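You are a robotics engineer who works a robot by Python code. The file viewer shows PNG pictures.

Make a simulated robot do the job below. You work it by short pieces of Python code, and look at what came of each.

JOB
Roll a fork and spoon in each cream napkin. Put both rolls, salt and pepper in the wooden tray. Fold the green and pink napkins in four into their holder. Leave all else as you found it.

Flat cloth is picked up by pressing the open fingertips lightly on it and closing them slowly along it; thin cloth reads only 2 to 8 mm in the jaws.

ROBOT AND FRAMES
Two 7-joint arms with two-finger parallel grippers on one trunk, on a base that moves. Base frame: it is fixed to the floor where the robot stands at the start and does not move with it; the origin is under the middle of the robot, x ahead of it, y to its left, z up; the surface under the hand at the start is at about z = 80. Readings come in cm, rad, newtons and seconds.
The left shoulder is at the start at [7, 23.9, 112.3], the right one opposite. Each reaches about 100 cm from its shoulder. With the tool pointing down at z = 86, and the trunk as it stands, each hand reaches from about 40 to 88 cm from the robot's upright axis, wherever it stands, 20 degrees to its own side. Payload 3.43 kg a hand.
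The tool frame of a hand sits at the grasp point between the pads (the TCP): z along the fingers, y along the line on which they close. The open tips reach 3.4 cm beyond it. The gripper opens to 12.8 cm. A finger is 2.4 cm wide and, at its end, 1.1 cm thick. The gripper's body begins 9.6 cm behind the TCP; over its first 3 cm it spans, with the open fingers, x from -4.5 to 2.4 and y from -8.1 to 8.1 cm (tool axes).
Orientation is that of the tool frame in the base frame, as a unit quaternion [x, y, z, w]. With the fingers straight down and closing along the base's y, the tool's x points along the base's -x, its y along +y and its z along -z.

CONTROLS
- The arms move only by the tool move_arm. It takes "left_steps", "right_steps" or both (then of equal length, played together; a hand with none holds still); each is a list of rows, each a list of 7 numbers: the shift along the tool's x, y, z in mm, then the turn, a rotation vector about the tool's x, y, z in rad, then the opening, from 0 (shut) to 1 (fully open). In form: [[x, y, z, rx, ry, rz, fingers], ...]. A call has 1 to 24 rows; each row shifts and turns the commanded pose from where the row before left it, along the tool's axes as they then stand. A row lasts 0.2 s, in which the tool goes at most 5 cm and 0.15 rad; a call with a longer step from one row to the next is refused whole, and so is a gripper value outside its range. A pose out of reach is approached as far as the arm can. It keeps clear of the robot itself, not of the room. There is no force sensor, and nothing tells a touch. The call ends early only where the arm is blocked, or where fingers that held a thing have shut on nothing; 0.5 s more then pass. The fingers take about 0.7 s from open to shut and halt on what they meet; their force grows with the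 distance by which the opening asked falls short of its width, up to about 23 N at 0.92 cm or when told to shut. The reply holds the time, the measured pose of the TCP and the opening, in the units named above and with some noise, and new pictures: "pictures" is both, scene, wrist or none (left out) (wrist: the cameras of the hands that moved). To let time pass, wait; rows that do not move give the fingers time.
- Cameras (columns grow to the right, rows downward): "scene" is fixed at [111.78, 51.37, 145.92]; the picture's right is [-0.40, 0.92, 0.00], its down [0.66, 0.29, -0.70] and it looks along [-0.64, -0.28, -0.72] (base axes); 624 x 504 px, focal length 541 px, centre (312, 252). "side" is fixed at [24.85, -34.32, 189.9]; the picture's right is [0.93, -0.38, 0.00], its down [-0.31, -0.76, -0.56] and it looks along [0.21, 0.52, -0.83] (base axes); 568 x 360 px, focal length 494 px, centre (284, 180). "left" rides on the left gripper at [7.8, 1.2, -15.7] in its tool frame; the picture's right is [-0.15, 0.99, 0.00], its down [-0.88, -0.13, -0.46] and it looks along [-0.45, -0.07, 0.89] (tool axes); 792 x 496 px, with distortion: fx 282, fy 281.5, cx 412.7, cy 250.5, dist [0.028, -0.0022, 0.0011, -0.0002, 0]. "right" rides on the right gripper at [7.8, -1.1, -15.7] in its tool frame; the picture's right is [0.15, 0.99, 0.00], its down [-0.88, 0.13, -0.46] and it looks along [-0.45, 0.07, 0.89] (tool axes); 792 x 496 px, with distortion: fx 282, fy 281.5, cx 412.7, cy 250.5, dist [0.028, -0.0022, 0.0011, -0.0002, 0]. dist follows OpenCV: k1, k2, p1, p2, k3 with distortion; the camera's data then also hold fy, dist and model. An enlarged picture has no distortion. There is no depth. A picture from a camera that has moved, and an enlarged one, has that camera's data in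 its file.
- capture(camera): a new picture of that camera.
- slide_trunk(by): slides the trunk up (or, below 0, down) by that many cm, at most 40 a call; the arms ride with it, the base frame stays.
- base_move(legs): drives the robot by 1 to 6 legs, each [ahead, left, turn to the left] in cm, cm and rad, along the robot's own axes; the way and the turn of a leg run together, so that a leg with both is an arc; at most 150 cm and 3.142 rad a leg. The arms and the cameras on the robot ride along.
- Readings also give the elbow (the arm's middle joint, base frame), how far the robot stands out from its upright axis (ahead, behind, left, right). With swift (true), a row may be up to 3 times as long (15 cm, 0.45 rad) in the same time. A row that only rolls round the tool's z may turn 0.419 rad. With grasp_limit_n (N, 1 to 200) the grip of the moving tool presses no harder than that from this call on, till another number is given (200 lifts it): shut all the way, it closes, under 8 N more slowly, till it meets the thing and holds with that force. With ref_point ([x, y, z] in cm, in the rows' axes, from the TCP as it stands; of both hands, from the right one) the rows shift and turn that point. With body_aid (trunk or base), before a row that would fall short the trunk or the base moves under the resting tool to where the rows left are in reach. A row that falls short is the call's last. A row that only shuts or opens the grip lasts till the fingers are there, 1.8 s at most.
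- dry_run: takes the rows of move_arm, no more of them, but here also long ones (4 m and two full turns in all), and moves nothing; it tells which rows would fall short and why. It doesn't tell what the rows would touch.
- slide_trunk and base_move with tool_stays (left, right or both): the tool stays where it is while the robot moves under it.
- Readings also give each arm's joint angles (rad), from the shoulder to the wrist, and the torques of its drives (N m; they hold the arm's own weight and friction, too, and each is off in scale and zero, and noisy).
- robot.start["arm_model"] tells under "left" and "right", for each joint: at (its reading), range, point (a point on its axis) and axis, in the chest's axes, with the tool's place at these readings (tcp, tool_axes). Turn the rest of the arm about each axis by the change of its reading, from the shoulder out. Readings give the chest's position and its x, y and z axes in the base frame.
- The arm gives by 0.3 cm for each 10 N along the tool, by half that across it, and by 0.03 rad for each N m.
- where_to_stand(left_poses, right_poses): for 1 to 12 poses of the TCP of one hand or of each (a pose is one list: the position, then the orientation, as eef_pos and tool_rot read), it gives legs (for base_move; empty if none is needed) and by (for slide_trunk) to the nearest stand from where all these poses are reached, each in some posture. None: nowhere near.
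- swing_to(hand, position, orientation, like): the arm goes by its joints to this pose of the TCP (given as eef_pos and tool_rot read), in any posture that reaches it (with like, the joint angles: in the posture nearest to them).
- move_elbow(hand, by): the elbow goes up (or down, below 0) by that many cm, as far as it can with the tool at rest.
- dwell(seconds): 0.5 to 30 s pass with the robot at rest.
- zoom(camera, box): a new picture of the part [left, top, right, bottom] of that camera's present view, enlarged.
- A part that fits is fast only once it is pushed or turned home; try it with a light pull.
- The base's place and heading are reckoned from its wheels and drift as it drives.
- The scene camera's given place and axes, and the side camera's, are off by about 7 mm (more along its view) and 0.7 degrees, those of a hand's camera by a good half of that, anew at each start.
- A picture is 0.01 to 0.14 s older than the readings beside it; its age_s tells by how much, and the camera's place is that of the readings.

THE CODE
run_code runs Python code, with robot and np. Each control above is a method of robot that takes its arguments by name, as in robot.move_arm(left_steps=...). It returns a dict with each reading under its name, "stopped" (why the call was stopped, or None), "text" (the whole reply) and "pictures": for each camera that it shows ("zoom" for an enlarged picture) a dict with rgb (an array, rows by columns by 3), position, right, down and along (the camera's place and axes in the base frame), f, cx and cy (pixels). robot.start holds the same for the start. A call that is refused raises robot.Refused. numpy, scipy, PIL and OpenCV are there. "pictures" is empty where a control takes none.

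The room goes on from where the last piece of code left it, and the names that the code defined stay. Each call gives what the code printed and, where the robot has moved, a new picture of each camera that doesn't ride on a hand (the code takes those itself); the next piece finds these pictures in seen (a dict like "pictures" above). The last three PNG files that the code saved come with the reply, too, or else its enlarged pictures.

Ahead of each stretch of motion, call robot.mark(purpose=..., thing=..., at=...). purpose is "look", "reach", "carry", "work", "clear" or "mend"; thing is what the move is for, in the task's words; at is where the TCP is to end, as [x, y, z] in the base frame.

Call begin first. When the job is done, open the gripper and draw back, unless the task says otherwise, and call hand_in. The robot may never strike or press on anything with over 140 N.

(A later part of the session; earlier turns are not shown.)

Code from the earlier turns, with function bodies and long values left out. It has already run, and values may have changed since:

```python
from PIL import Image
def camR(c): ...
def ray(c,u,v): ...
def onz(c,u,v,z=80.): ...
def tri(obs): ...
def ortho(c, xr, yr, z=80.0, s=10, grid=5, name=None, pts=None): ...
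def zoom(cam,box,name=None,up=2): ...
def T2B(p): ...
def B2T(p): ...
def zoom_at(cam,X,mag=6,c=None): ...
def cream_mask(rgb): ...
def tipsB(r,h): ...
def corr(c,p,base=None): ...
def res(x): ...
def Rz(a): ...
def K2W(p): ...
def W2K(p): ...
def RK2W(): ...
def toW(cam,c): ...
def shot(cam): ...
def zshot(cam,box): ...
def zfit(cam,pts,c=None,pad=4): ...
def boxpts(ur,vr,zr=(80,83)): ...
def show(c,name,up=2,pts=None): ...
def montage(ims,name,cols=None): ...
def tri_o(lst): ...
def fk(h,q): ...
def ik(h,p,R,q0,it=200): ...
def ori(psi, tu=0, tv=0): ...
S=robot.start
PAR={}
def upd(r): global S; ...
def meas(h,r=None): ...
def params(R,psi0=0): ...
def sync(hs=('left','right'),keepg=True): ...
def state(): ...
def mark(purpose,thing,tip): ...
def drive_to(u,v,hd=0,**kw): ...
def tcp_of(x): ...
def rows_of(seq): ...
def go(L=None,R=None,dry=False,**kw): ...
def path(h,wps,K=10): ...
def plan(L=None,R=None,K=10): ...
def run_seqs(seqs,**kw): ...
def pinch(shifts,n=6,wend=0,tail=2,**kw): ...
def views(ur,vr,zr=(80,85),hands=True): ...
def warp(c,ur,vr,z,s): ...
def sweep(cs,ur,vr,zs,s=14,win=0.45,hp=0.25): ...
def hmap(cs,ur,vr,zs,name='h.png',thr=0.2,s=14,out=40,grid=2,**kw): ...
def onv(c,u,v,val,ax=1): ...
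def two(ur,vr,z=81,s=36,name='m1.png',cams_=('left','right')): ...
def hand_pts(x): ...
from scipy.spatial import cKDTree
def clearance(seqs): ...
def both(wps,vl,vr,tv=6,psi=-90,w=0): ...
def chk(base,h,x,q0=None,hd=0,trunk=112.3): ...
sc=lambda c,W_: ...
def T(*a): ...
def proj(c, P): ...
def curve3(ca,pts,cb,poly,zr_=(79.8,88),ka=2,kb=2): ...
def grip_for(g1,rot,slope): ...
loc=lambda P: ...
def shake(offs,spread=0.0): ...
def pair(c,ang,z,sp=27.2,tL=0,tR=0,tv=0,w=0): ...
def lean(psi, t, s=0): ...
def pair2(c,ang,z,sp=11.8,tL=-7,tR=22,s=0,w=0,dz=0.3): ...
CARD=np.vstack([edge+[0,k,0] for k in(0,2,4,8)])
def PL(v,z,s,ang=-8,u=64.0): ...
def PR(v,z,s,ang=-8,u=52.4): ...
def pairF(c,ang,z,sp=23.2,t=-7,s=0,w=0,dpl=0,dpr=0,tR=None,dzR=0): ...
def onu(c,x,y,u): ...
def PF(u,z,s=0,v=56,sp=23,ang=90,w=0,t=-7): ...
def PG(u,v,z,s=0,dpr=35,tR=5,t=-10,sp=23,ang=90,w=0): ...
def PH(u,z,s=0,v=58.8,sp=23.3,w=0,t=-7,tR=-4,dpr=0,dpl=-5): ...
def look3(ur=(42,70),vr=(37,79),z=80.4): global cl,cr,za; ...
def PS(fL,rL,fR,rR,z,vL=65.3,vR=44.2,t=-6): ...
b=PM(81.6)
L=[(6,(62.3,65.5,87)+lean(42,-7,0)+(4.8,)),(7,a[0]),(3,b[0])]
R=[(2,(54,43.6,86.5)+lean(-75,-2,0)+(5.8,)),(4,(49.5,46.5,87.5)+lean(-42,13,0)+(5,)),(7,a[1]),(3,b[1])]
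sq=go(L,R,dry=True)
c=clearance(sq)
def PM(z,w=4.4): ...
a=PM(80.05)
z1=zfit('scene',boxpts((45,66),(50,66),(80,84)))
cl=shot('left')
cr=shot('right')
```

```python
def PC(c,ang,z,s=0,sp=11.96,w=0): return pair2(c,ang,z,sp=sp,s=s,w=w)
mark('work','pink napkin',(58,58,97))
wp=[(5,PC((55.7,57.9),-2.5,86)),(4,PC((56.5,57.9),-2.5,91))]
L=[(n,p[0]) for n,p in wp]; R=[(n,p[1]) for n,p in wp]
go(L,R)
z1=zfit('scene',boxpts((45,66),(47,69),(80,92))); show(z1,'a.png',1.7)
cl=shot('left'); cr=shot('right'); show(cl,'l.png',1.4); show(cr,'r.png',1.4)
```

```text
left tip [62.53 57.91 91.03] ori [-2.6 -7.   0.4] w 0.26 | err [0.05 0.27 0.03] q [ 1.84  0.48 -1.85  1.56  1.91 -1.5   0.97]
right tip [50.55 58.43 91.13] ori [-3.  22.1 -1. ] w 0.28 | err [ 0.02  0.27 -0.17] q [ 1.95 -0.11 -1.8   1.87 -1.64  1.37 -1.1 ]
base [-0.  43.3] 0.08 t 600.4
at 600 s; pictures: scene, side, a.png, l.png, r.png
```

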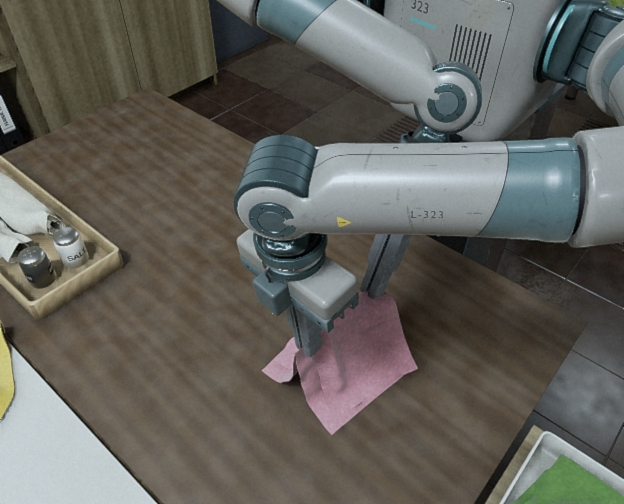

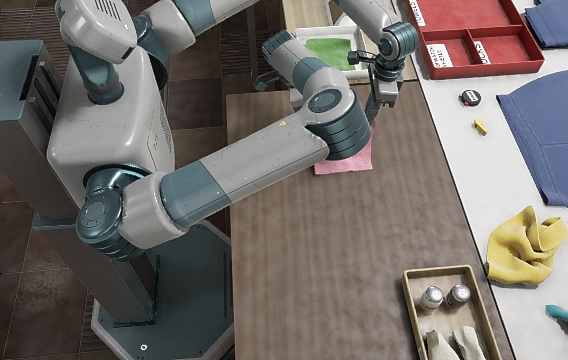

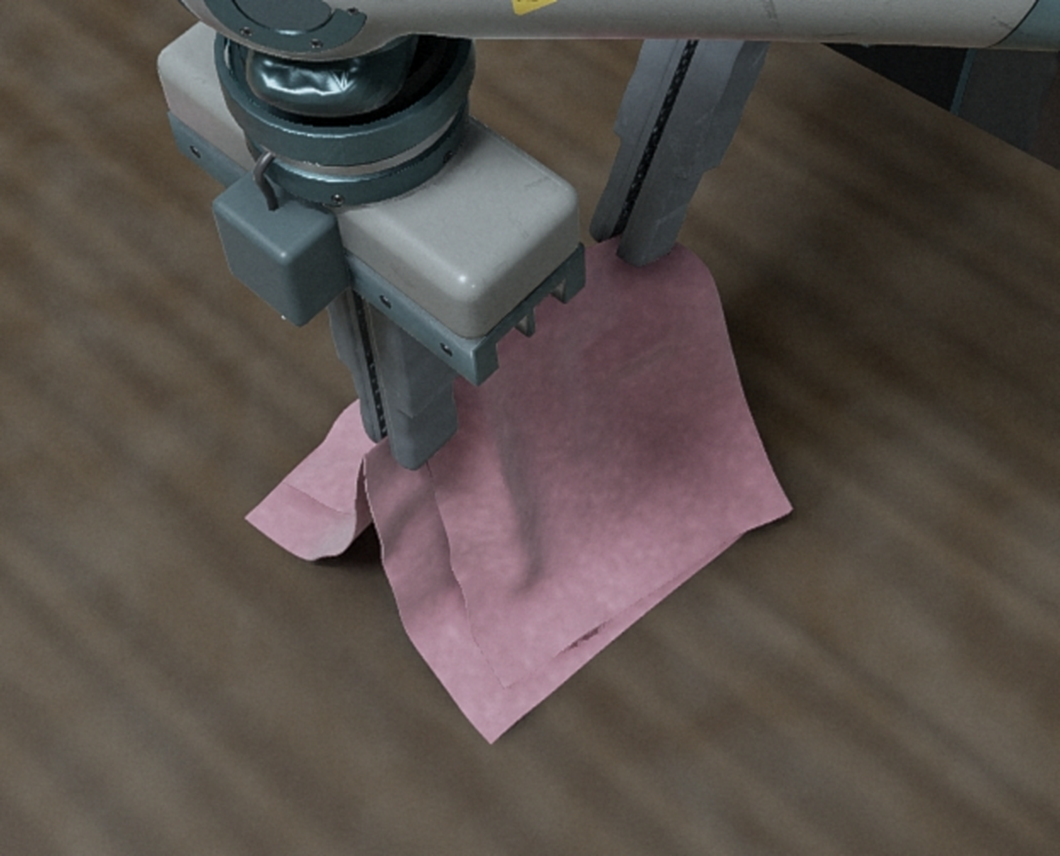

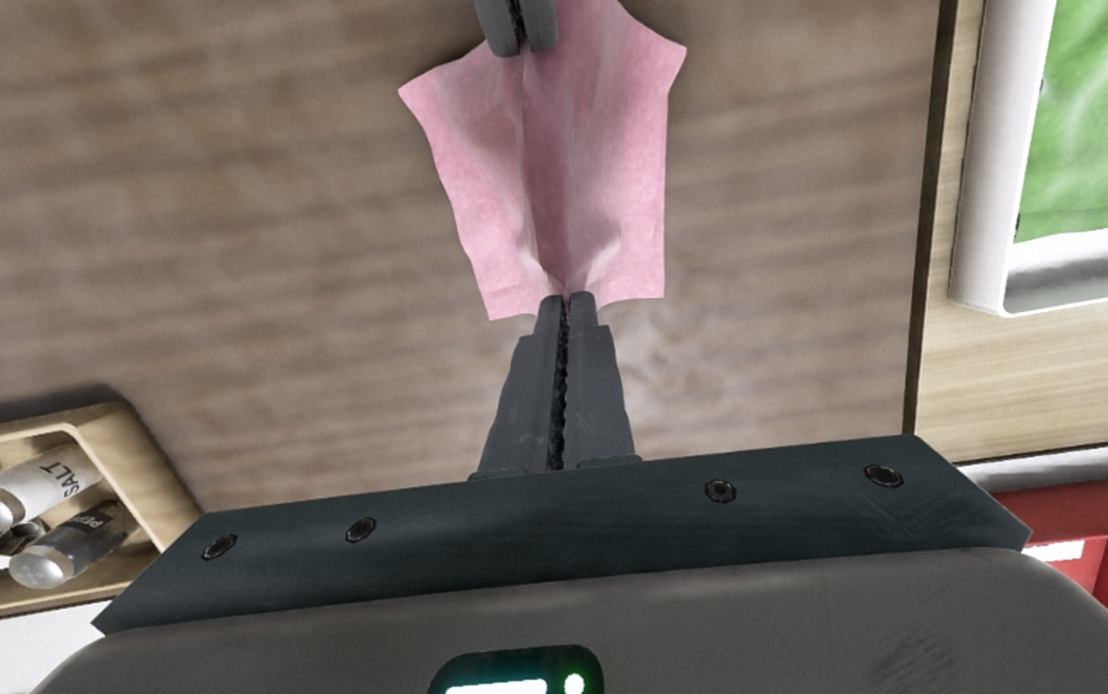

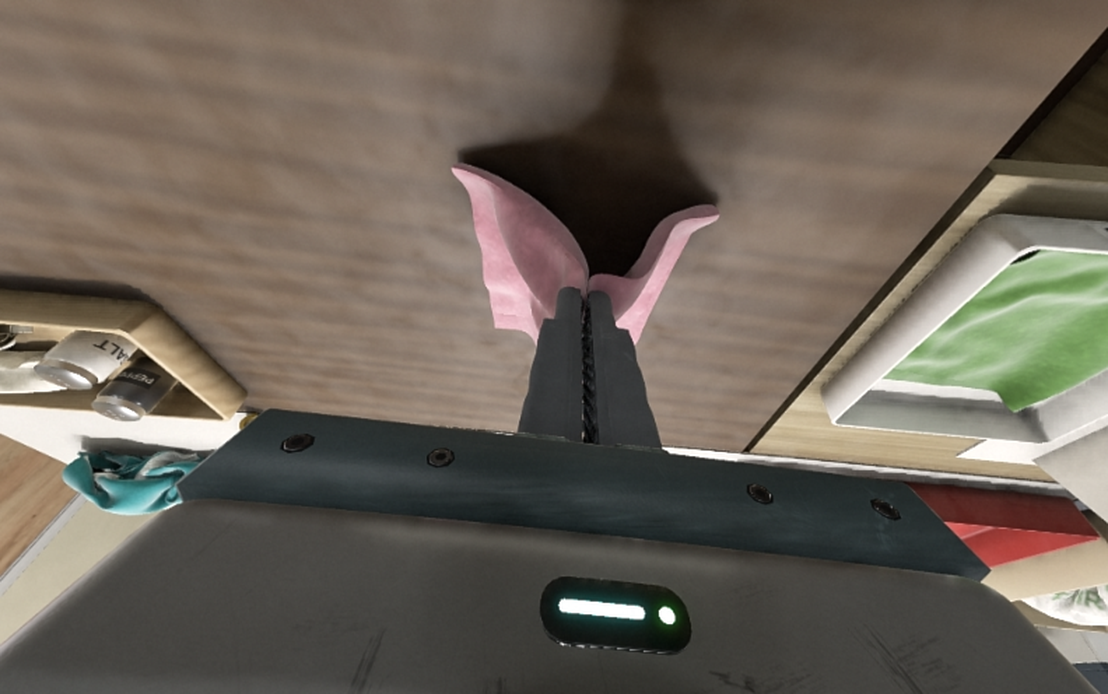

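```python
for Bs in [(-6,69),(-6,66),(-5,67.5)]:
    for c,z,s in [((59,81),97,0),((59,93),91,8),((59,101),83,20)]:
        p=PC(c,-5,z,s)
        chk(Bs,'left',np.round(p[0],0),q0=[1.9,0.6,-2.05,1.5,1.9,-1.2,0.8]); chk(Bs,'right',np.round(p[1],0),q0=[1.9,-0.2,-1.84,1.5,-1.6,1.3,-1.1])
    print()
zh=zfit('side',boxpts((46,72),(83,109),(80,85))); ortho(zh,(45,73),(82,110),81.0,25,2,'o.png')
```

```text
(-6, 69) left [65. 80. 97. -5. -7.  1.  0.] [ 1.92  0.23 -1.99  1.05  2.1  -1.57  0.63] err 0.0 0.0 elbow [ 41. 100. 126.]
(-6, 69) right [53. 82. 97. -5. 22. -2.  0.] [ 2.   -0.05 -1.81  1.64 -1.54  1.36 -1.4 ] err 0.0 0.0 elbow [ 40.  50. 129.]
(-6, 69) left [65. 92. 91. -5. -6.  9.  0.] [ 1.9   0.38 -2.1   1.19  1.96 -1.51  0.6 ] err 0.0 0.0 elbow [ 40. 106. 124.]
(-6, 69) right [53. 94. 91. -5. 23.  6.  0.] [ 1.87 -0.25 -1.83  1.42 -1.65  1.23 -1.31] err 0.0 0.0 elbow [ 40.  59. 124.]
(-6, 69) left [ 65. 100.  83.  -5.  -5.  21.   0.] [ 1.82  0.4  -2.23  1.22  1.78 -1.45  0.64] err 0.0 0.0 elbow [ 40. 107. 121.]
(-6, 69) right [ 53. 102.  83.  -5.  24.  18.   0.] [ 1.71 -0.34 -1.91  1.32 -1.86  1.01 -1.15] err 0.0 0.0 elbow [ 40.  62. 117.]

(-6, 66) left [65. 80. 97. -5. -7.  1.  0.] [ 1.93  0.28 -2.    1.08  2.09 -1.57  0.61] err 0.0 0.0 elbow [ 40.  99. 126.]
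(-6, 66) right [53. 82. 97. -5. 22. -2.  0.] [ 1.99 -0.12 -1.8   1.55 -1.53  1.37 -1.41] err 0.0 0.0 elbow [ 39.  50. 129.]
(-6, 66) left [65. 92. 91. -5. -6.  9.  0.] [ 1.9   0.43 -2.11  1.19  1.95 -1.51  0.56] err 0.0 0.0 elbow [ 39. 105. 124.]
(-6, 66) right [53. 94. 91. -5. 23.  6.  0.] [ 1.86 -0.33 -1.82  1.32 -1.63  1.24 -1.35] err 0.0 0.0 elbow [ 39.  59. 123.]
(-6, 66) left [ 65. 100.  83.  -5.  -5.  21.   0.] [ 1.82  0.44 -2.24  1.22  1.77 -1.44  0.6 ] err 0.0 0.0 elbow [ 40. 106. 121.]
(-6, 66) right [ 53. 102.  83.  -5.  24.  18.   0.] [ 1.56 -0.38 -1.74  1.2  -1.98  1.15 -1.26] err 0.58 0.007 elbow [ 39.  61. 112.]

(-5, 67.5) left [65. 80. 97. -5. -7.  1.  0.] [ 1.94  0.28 -1.99  1.13  2.1  -1.56  0.65] err 0.0 0.0 elbow [ 41. 100. 126.]
(-5, 67.5) right [53. 82. 97. -5. 22. -2.  0.] [ 2.   -0.08 -1.8   1.62 -1.53  1.37 -1.37] err 0.0 0.0 elbow [ 40.  50. 129.]
(-5, 67.5) left [65. 92. 91. -5. -6.  9.  0.] [ 1.91  0.42 -2.11  1.24  1.95 -1.5   0.61] err 0.0 0.0 elbow [ 40. 106. 124.]
(-5, 67.5) right [53. 94. 91. -5. 23.  6.  0.] [ 1.87 -0.29 -1.82  1.4  -1.64  1.24 -1.3 ] err 0.0 0.0 elbow [ 40.  59. 124.]
(-5, 67.5) left [ 65. 100.  83.  -5.  -5.  21.   0.] [ 1.84  0.44 -2.24  1.27  1.77 -1.44  0.65] err 0.0 0.0 elbow [ 41. 107. 121.]
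(-5, 67.5) right [ 53. 102.  83.  -5.  24.  18.   0.] [ 1.7  -0.38 -1.9   1.3  -1.85  1.01 -1.14] err 0.0 0.0 elbow [ 40.  62. 117.]
at 600 s; pictures: o.png
```

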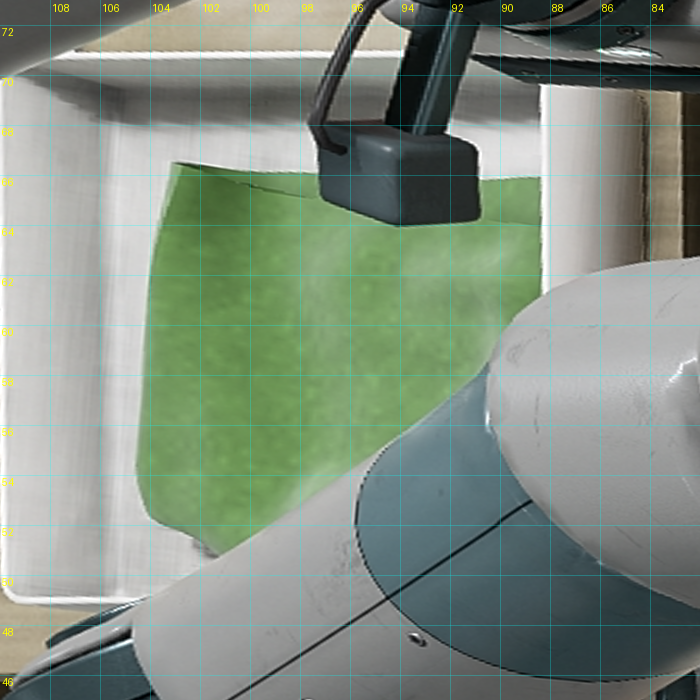

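```python
mark('carry','pink napkin',(58.7,80,98))
wp=[(4,PC((58.5,57.3),-2.5,95.5)),(6,PC((64.7,54.3),-2,98.5))]
L=[(n,p[0]) for n,p in wp]; R=[(n,p[1]) for n,p in wp]
sq=go(L,R,dry=True); print(clearance(sq))
go(L,R)
print(S['left_gripper_width'],S['right_gripper_width'])
z1=zfit('scene',boxpts((55,74),(46,64),(82,100))); show(z1,'a.png',1.5)
cl=shot('left'); cr=shot('right'); show(cl,'l.png',1.2); show(cr,'r.png',1.2)
```

```text
left rows 10 max step 14.8 0.002
right rows 10 max step 15.0 0.002
every row is in reach
[5.5 5.5 5.5 5.5 5.5 5.5 5.5 5.5 5.5 5.5 5.5]
left tip [70.69 54.33 98.49] ori [-2.  -6.8  0.5] w 0.26 | err [ 0.01  0.24 -0.01] q [ 1.88  0.27 -1.8   1.1   1.98 -1.66  0.76]
right tip [58.75 54.75 98.7 ] ori [-2.5 22.  -0.8] w 0.28 | err [ 0.03  0.24 -0.1 ] q [ 2.    0.02 -1.74  1.71 -1.55  1.41 -1.41]
base [-0.  43.3] 0.08 t 603.0
0.26 0.28
at 605 s; pictures: scene, side, a.png, l.png, r.png
```

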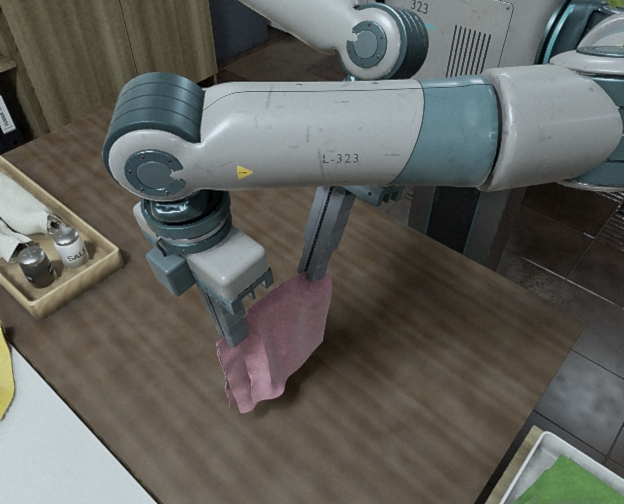

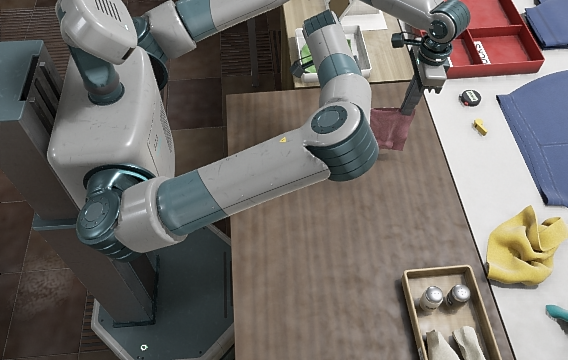

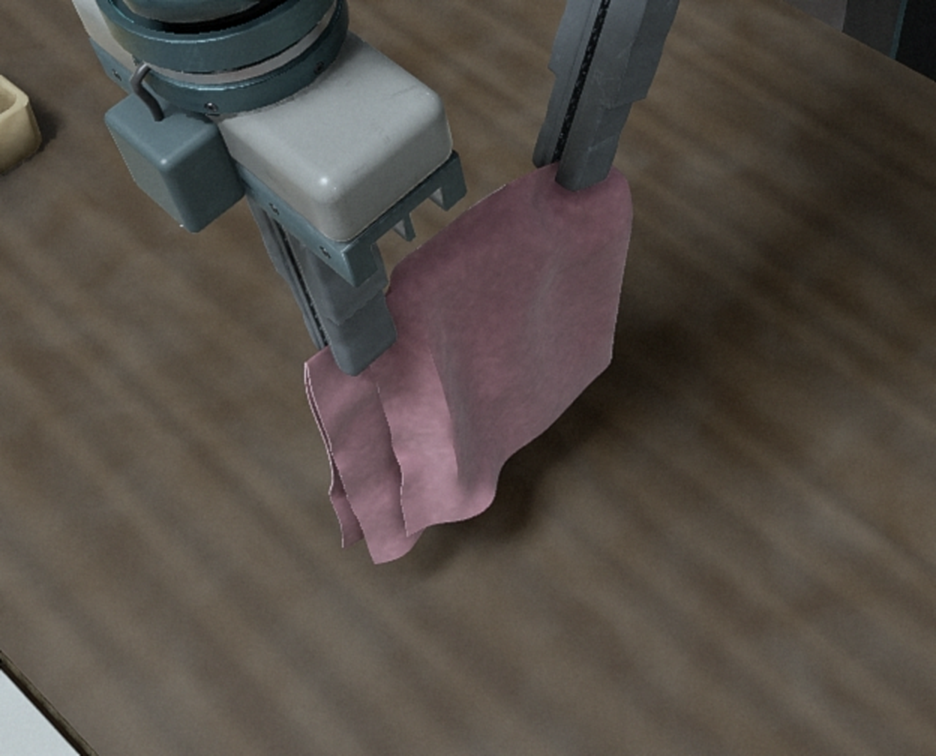

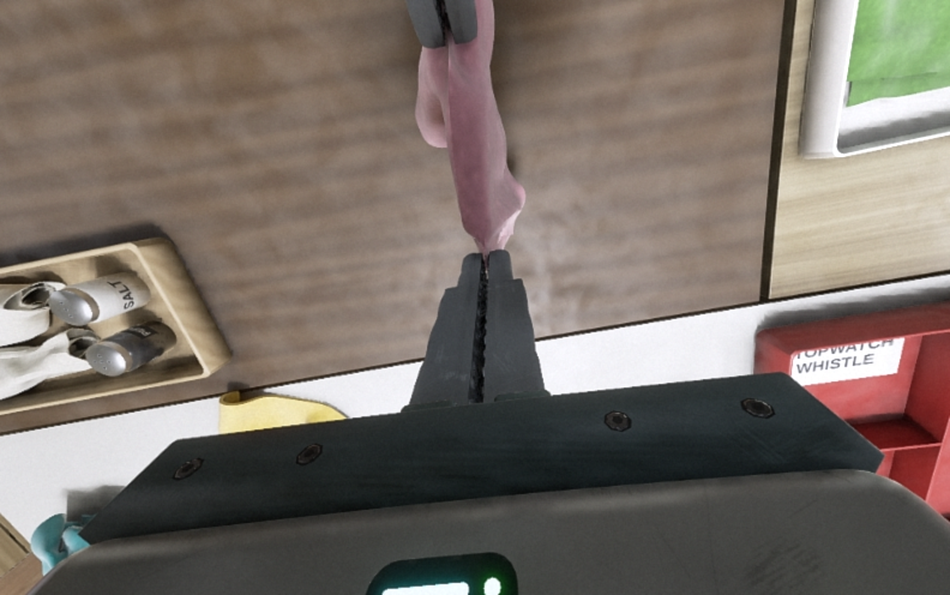

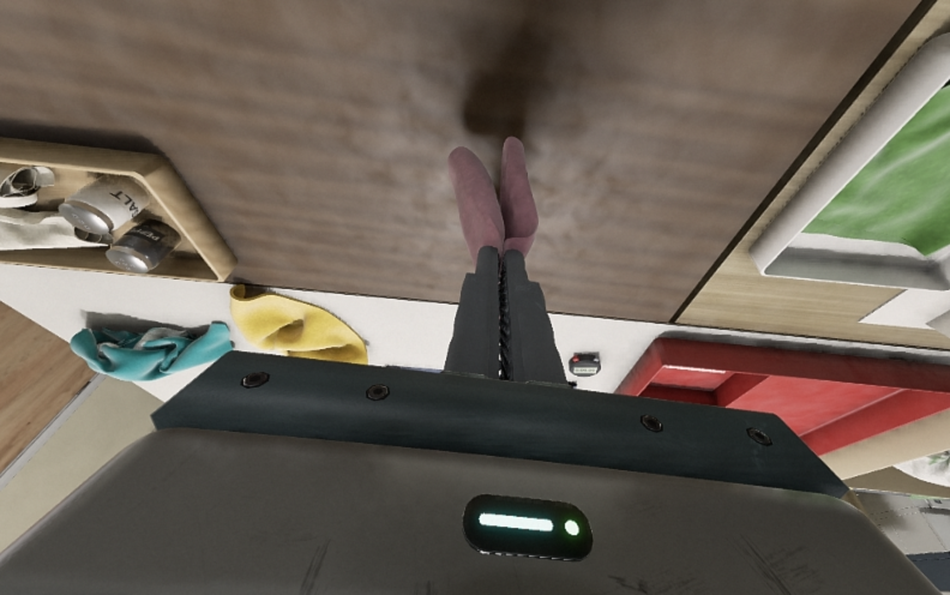

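```python
r=drive_to(-6,69); print(r.get('stopped'))
PAR['left'][6]=0; PAR['right'][6]=0
state()
cl=shot('left'); cr=shot('right'); show(cl,'l.png',1.4); show(cr,'r.png',1.4)
a=ortho(cl,(44,74),(76,110),83.5,18,2); b=ortho(cr,(44,74),(76,110),83.5,18,2)
I=Image.new('RGB',(a.width*2,a.height)); I.paste(a,(0,0)); I.paste(b,(a.width,0)); I.save('o.png')
```

```text
leg [-5.9530e+00  2.5662e+01 -1.0000e-03]
None
left tip [64.54 80.23 98.53] ori [-2.  -7.1  0.2] w 0.26 | err [0. 0. 0.] q [ 1.88  0.27 -1.8   1.09  1.98 -1.67  0.75]
right tip [52.52 80.66 98.69] ori [-2.  22.  -0.7] w 0.28 | err [0. 0. 0.] q [ 2.    0.02 -1.74  1.72 -1.55  1.41 -1.42]
base [-5.8 69. ] 0.37 t 607.2
at 609 s; pictures: scene, side, l.png, r.png, o.png
```

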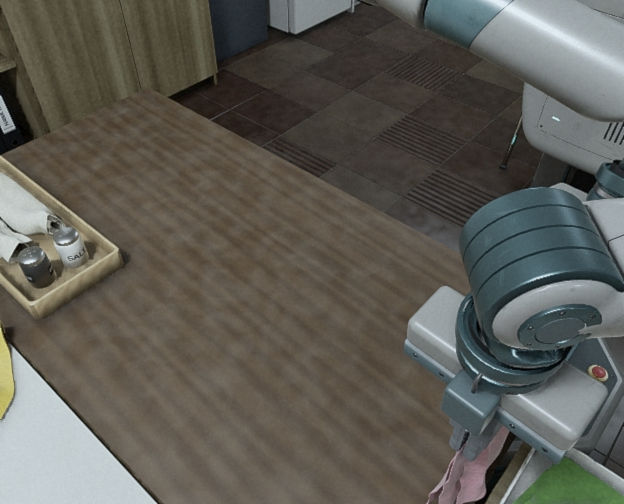

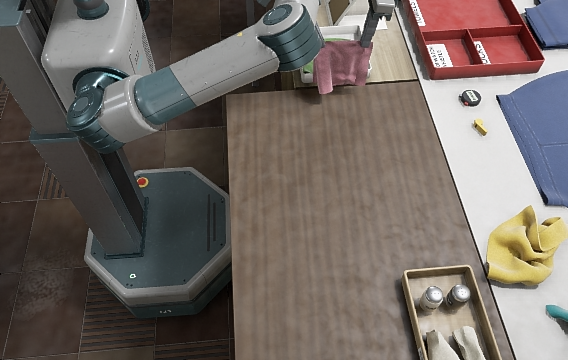

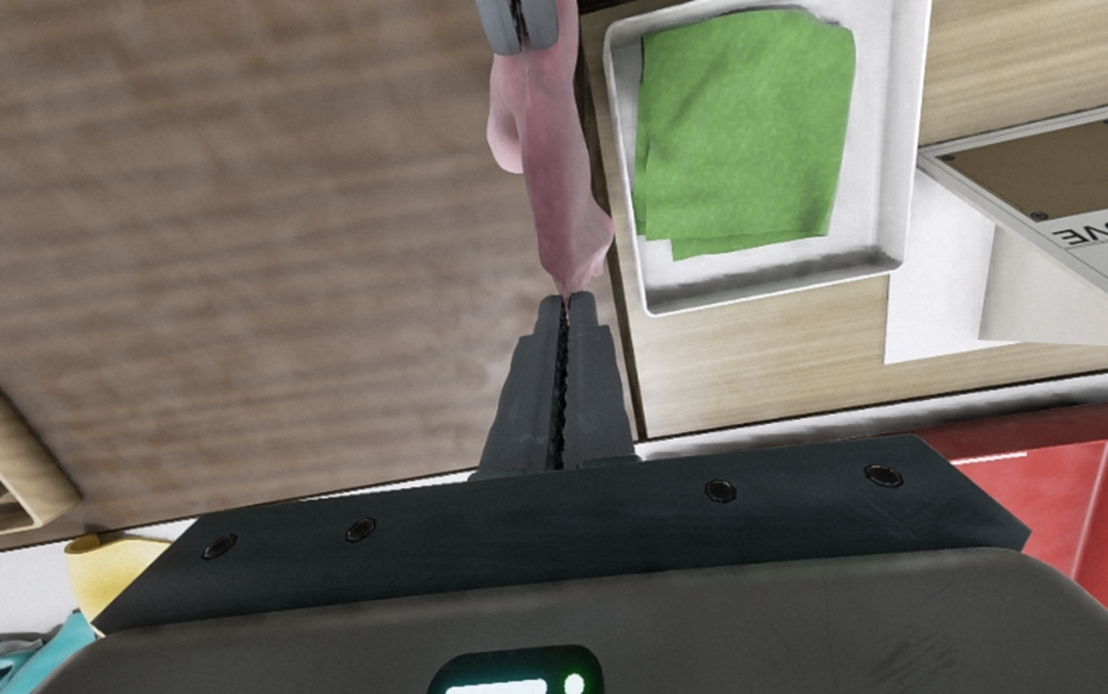

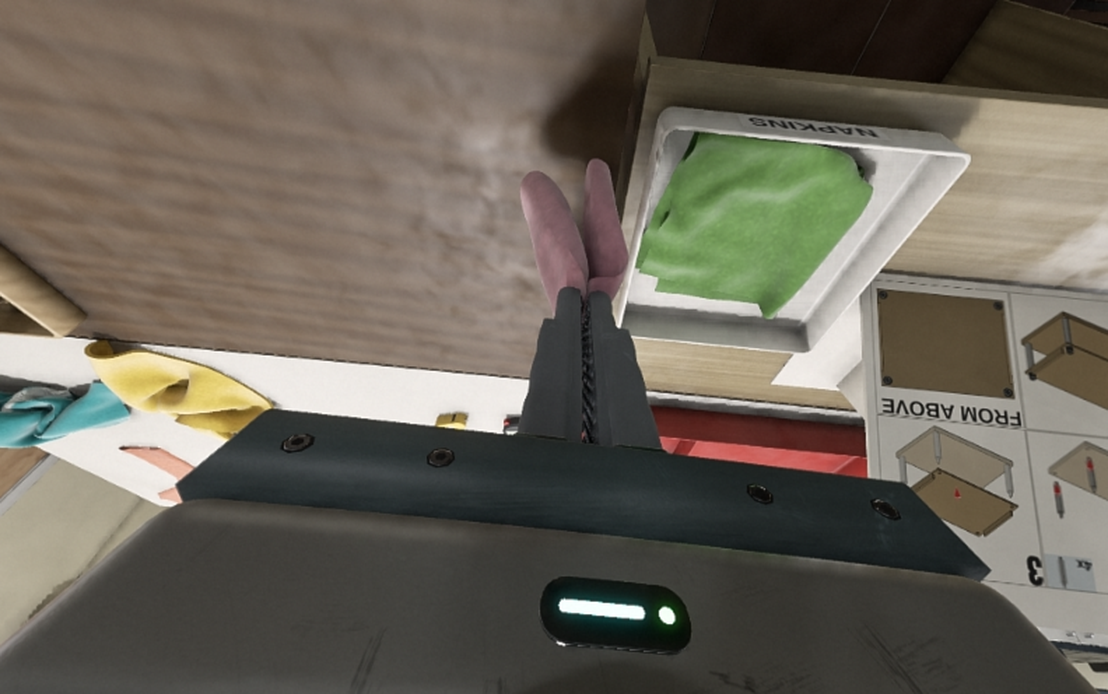

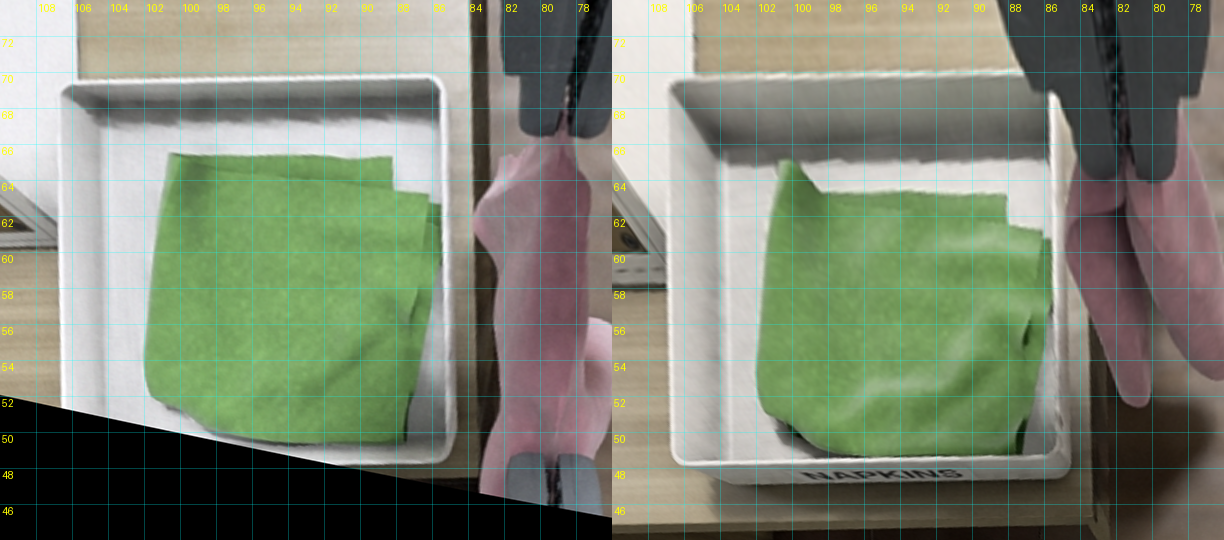

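```python
print(np.round(PAR['left'],2),np.round(PAR['right'],2))
U=58.7
wp=[(4,PC((U,84.5),-2,95.0,2)),(3,PC((U,89.5),-2,94.0,7)),(3,PC((U,93.3),-2,92.4,12)),(2,PC((U,96.2),-2,90.2,16)),(3,PC((U,98.8),-2,87.0,20)),(3,PC((U,100.5),-2,84.0,23))]
L=[(n,p[0]) for n,p in wp]; R=[(n,p[1]) for n,p in wp]
sq=go(L,R,dry=True); print(clearance(sq))
tc=cKDTree(CARD)
print({h:np.round([tc.query(hand_pts(x))[0].min() for x in sq[h]],1) for h in sq})
Bs=(-5.8,69); q={h:S[h+'_joint angles'] for h in sq}
for i in list(range(0,len(sq['left']),3)):
    for h in sq: q[h]=chk(Bs,h,np.round(sq[h][i],0),q[h])
```

```text
[64.54 80.23 98.53 -2.   -7.08  0.19  0.  ] [52.52 80.66 98.69 -1.99 21.97 -0.74  0.  ]
left rows 18 max step 17.6 0.036
right rows 18 max step 17.7 0.036
every row is in reach
[5.6 5.6 5.5 5.5 5.5 5.5 5.5 5.5 5.5 5.5 5.5 5.5 5.5 5.5 5.5 5.5 5.5 5.5
 5.5]
{'left': array([21.8, 20.8, 19.8, 18.8, 17.7, 16.5, 15.3, 14.2, 13.3, 12.5, 11.6,
       10.6,  9.5,  8.7,  7.9,  7.1,  6.4,  5.9,  5.4]), 'right': array([29.6, 28.6, 27.5, 26.3, 25.1, 23.7, 22.2, 20.8, 19.7, 18.7, 17.6,
       16.2, 14.9, 13.8, 12.9, 12.1, 11.3, 10.6, 10. ])}
(-5.8, 69) left [65. 80. 99. -2. -7.  0.  0.] [ 1.87  0.26 -1.8   1.05  1.98 -1.68  0.72] err 0.0 0.0 elbow [ 41. 101. 124.]
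(-5.8, 69) right [53. 81. 99. -2. 22. -1.  0.] [ 1.99 -0.   -1.75  1.66 -1.55  1.41 -1.45] err 0.0 0.0 elbow [ 40.  48. 129.]
(-5.8, 69) left [65. 83. 96. -2. -7.  1.  0.] [ 1.84  0.32 -1.83  1.1   1.95 -1.64  0.71] err 0.0 0.0 elbow [ 41. 103. 123.]
(-5.8, 69) right [53. 83. 96. -2. 22.  0.  0.] [ 1.95 -0.04 -1.77  1.64 -1.59  1.37 -1.42] err 0.0 0.0 elbow [ 41.  50. 128.]
(-5.8, 69) left [65. 88. 94. -2. -7.  5.  0.] [ 1.83  0.37 -1.87  1.14  1.9  -1.64  0.69] err 0.0 0.0 elbow [ 41. 105. 122.]
(-5.8, 69) right [53. 88. 95. -2. 22.  4.  0.] [ 1.91 -0.12 -1.76  1.56 -1.62  1.32 -1.39] err 0.0 0.0 elbow [ 41.  53. 126.]
(-5.8, 69) left [65. 92. 93. -2. -7. 10.  0.] [ 1.84  0.4  -1.92  1.16  1.84 -1.66  0.67] err 0.0 0.0 elbow [ 40. 107. 122.]
(-5.8, 69) right [53. 92. 93. -2. 22.  9.  0.] [ 1.86 -0.16 -1.76  1.52 -1.67  1.25 -1.35] err 0.0 0.0 elbow [ 41.  55. 124.]
(-5.8, 69) left [65. 96. 90. -2. -6. 16.  0.] [ 1.82  0.42 -1.98  1.2   1.76 -1.64  0.69] err 0.0 0.0 elbow [ 40. 108. 121.]
(-5.8, 69) right [53. 96. 90. -2. 23. 15.  0.] [ 1.8  -0.2  -1.79  1.49 -1.78  1.15 -1.26] err 0.0 0.0 elbow [ 41.  57. 121.]
(-5.8, 69) left [65. 99. 87. -2. -6. 20.  0.] [ 1.79  0.44 -2.03  1.21  1.7  -1.62  0.69] err 0.0 0.0 elbow [ 40. 108. 120.]
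(-5.8, 69) right [53. 99. 87. -2. 23. 19.  0.] [ 1.73 -0.24 -1.81  1.45 -1.86  1.07 -1.21] err 0.0 0.0 elbow [ 41.  58. 118.]
(-5.8, 69) left [ 65. 100.  84.  -2.  -6.  23.   0.] [ 1.75  0.42 -2.06  1.21  1.66 -1.59  0.71] err 0.0 0.0 elbow [ 41. 108. 118.]
(-5.8, 69) right [ 53. 101.  84.  -2.  23.  22.   0.] [ 1.67 -0.26 -1.84  1.41 -1.93  1.01 -1.17] err 0.0 0.0 elbow [ 41.  59. 116.]
at 610 s; pictures: scene, side
```

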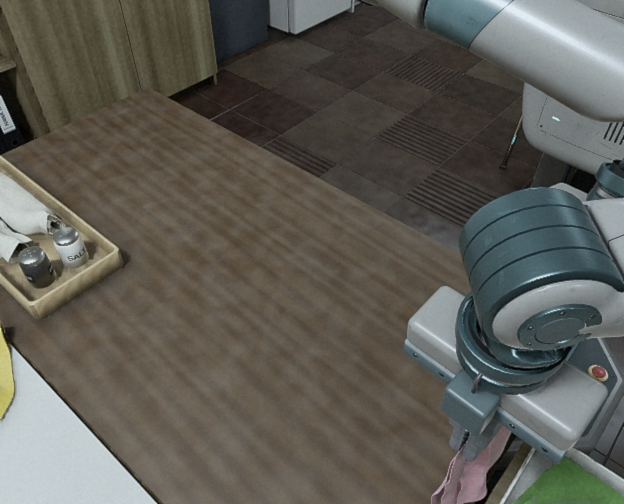

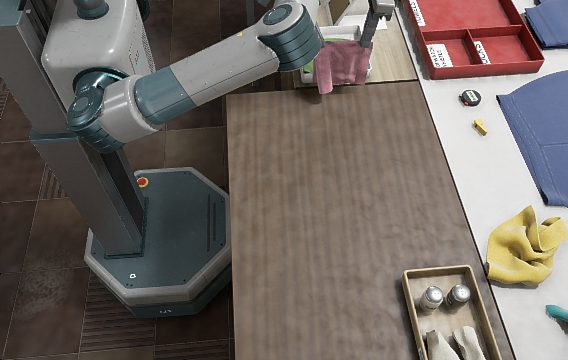

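```python
zd=zfit('side',boxpts((48,70),(76,84),(82,101))); show(zd,'b.png',1.7)
zs=zfit('scene',boxpts((50,68),(76,84),(83,100))); show(zs,'a.png',1.5)
```

```text
at 610 s; pictures: b.png, a.png
```

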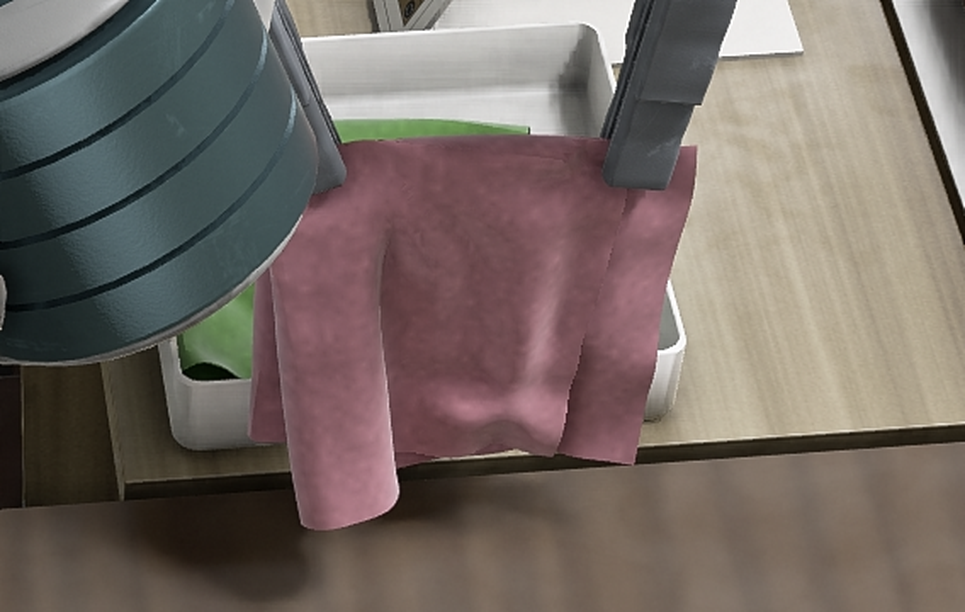

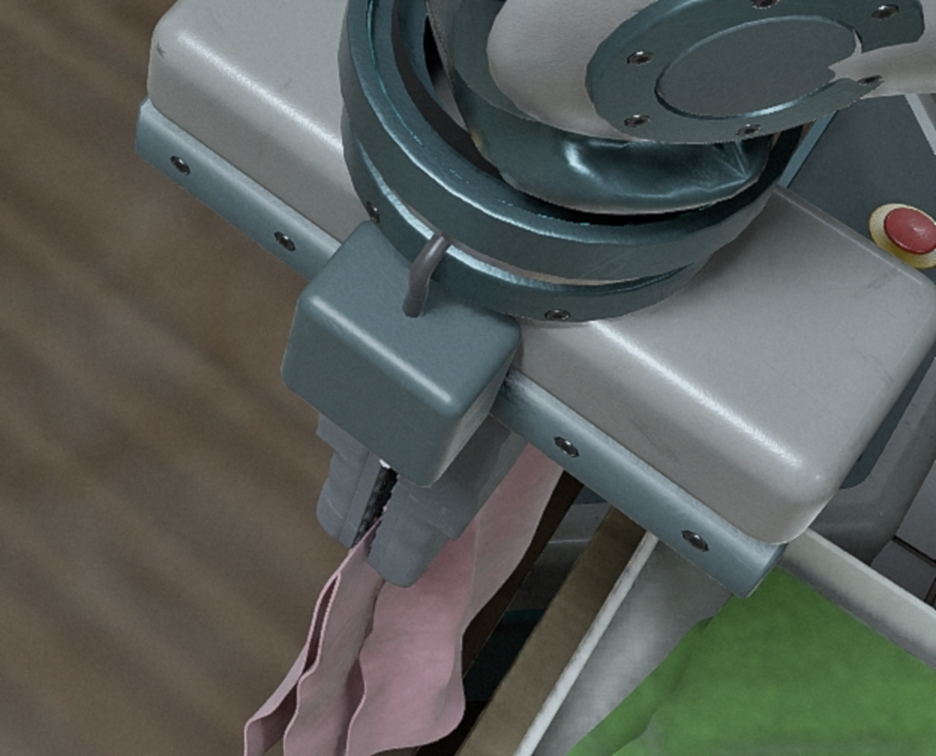

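```python
wp=[(3,PC((U,81.6),-2,95.6,1)),(3,PC((U,85.3),-2,94.8,3)),(3,PC((U,89.7),-2,94.0,7)),(3,PC((U,93.3),-2,92.4,12)),(2,PC((U,96.2),-2,90.2,16)),(3,PC((U,98.8),-2,87.0,20)),(3,PC((U,100.4),-2,84.2,23))]
L=[(n,p[0]) for n,p in wp]; R=[(n,p[1]) for n,p in wp]
mark('carry','pink napkin',(58.7,100.4,84))
go(L,R)
def lookH():
    global cl,cr,zd,zs
    cl=shot('left'); cr=shot('right'); show(cl,'l.png',1.4); show(cr,'r.png',1.4)
    zd=zfit('side',boxpts((47,71),(84,108),(80,86))); zs=zfit('scene',boxpts((47,71),(84,108),(80,86)))
    A=Image.fromarray(zd['rgb']); B_=Image.fromarray(zs['rgb'])
    I=Image.new('RGB',(A.width+B_.width,max(A.height,B_.height))); I.paste(A,(0,0)); I.paste(B_,(A.width,0)); I.save('o.png')
lookH()
```

```text
left tip [ 64.66 100.13  84.14] ori [-2.  -6.2 23.3] w 0.26 | err [-0.01 -0.06 -0.06] q [ 1.77  0.42 -2.06  1.24  1.66 -1.61  0.74]
right tip [ 52.71 100.55  84.47] ori [-2.  22.9 22. ] w 0.26 | err [-0.01 -0.06 -0.03] q [ 1.68 -0.23 -1.82  1.47 -1.95  1.03 -1.15]
base [-5.8 69. ] 0.25 t 614.9
at 615 s; pictures: scene, side, l.png, r.png, o.png
```

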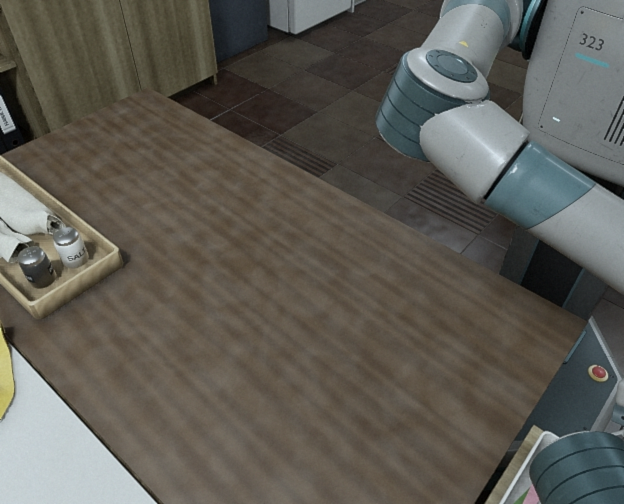

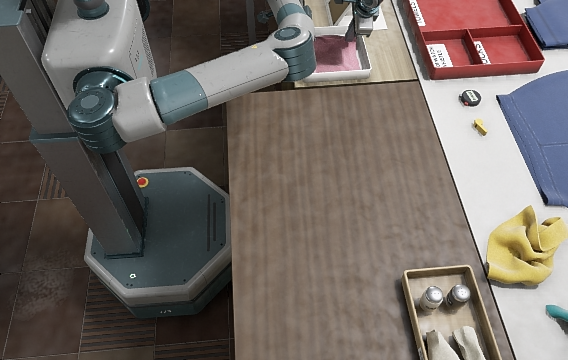

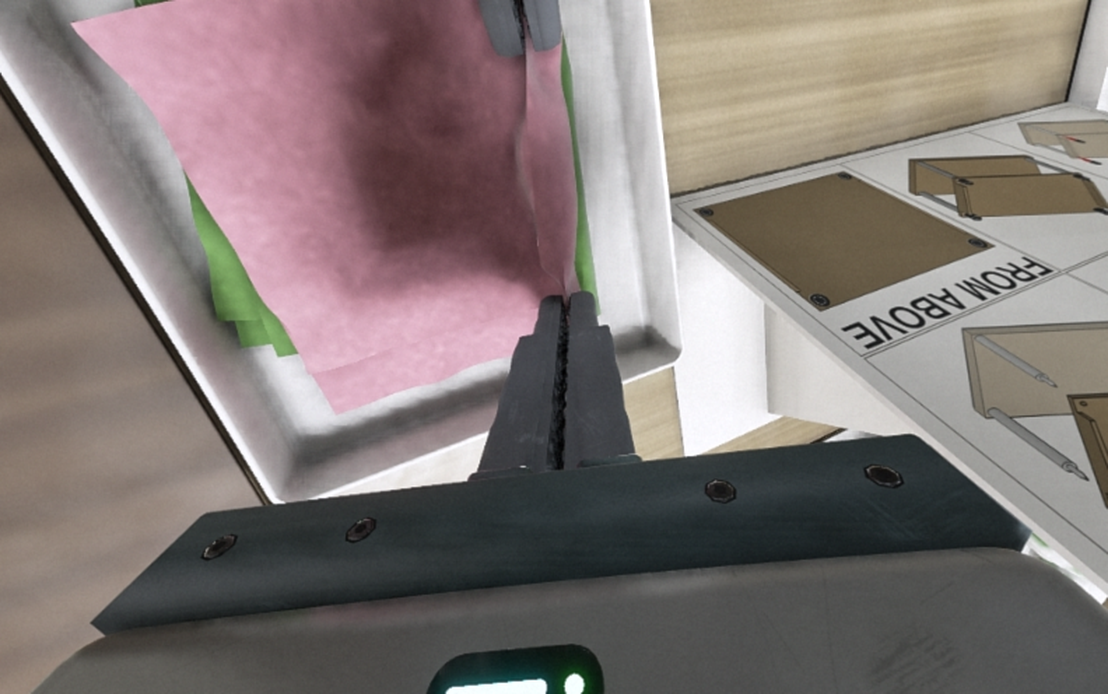

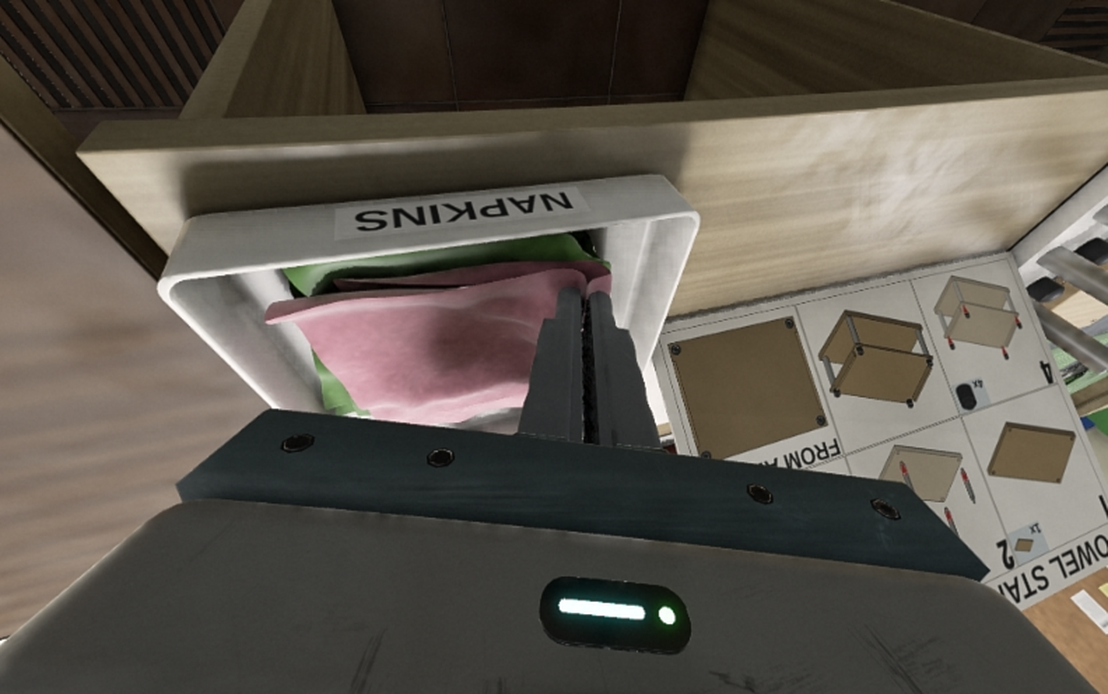

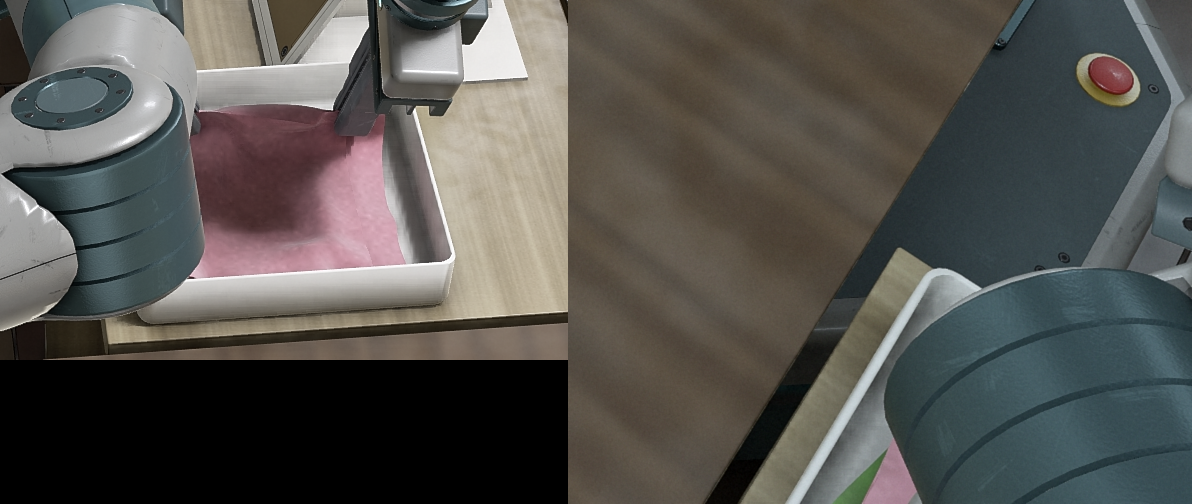

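```python
k=2/1.4
print('top fold-side corner',T((cl,72*k,22*k),(cr,265*k,320*k)))
print('open corner',onz(cl,335/1.4,413/1.4,81.2).round(1),'P2',onz(cl,308/1.4,373/1.4,81.6).round(1))
for z in(81.5,82,82.5): print('lower leg corner',onz(cr,333/1.4,284/1.4,z).round(1), 'green',onz(cr,283/1.4,269/1.4,z).round(1))
zr=zshot('right',[170,140,470,310]); show(zr,'r.png',1.6)
zl=zshot('left',[30,0,470,310]); show(zl,'l.png',1.5)
```

```text
top fold-side corner (array([51.87, 86.76, 82.64]), array([0., 0.]))
open corner [67.  88.2 81.2] P2 [64.6 88.  81.6]
lower leg corner [51.4 89.4 81.5] green [50.3 88.  81.5]
lower leg corner [51.  89.6 82. ] green [49.9 88.2 82. ]
lower leg corner [50.6 89.7 82.5] green [49.5 88.3 82.5]
at 615 s; pictures: r.png, l.png
```

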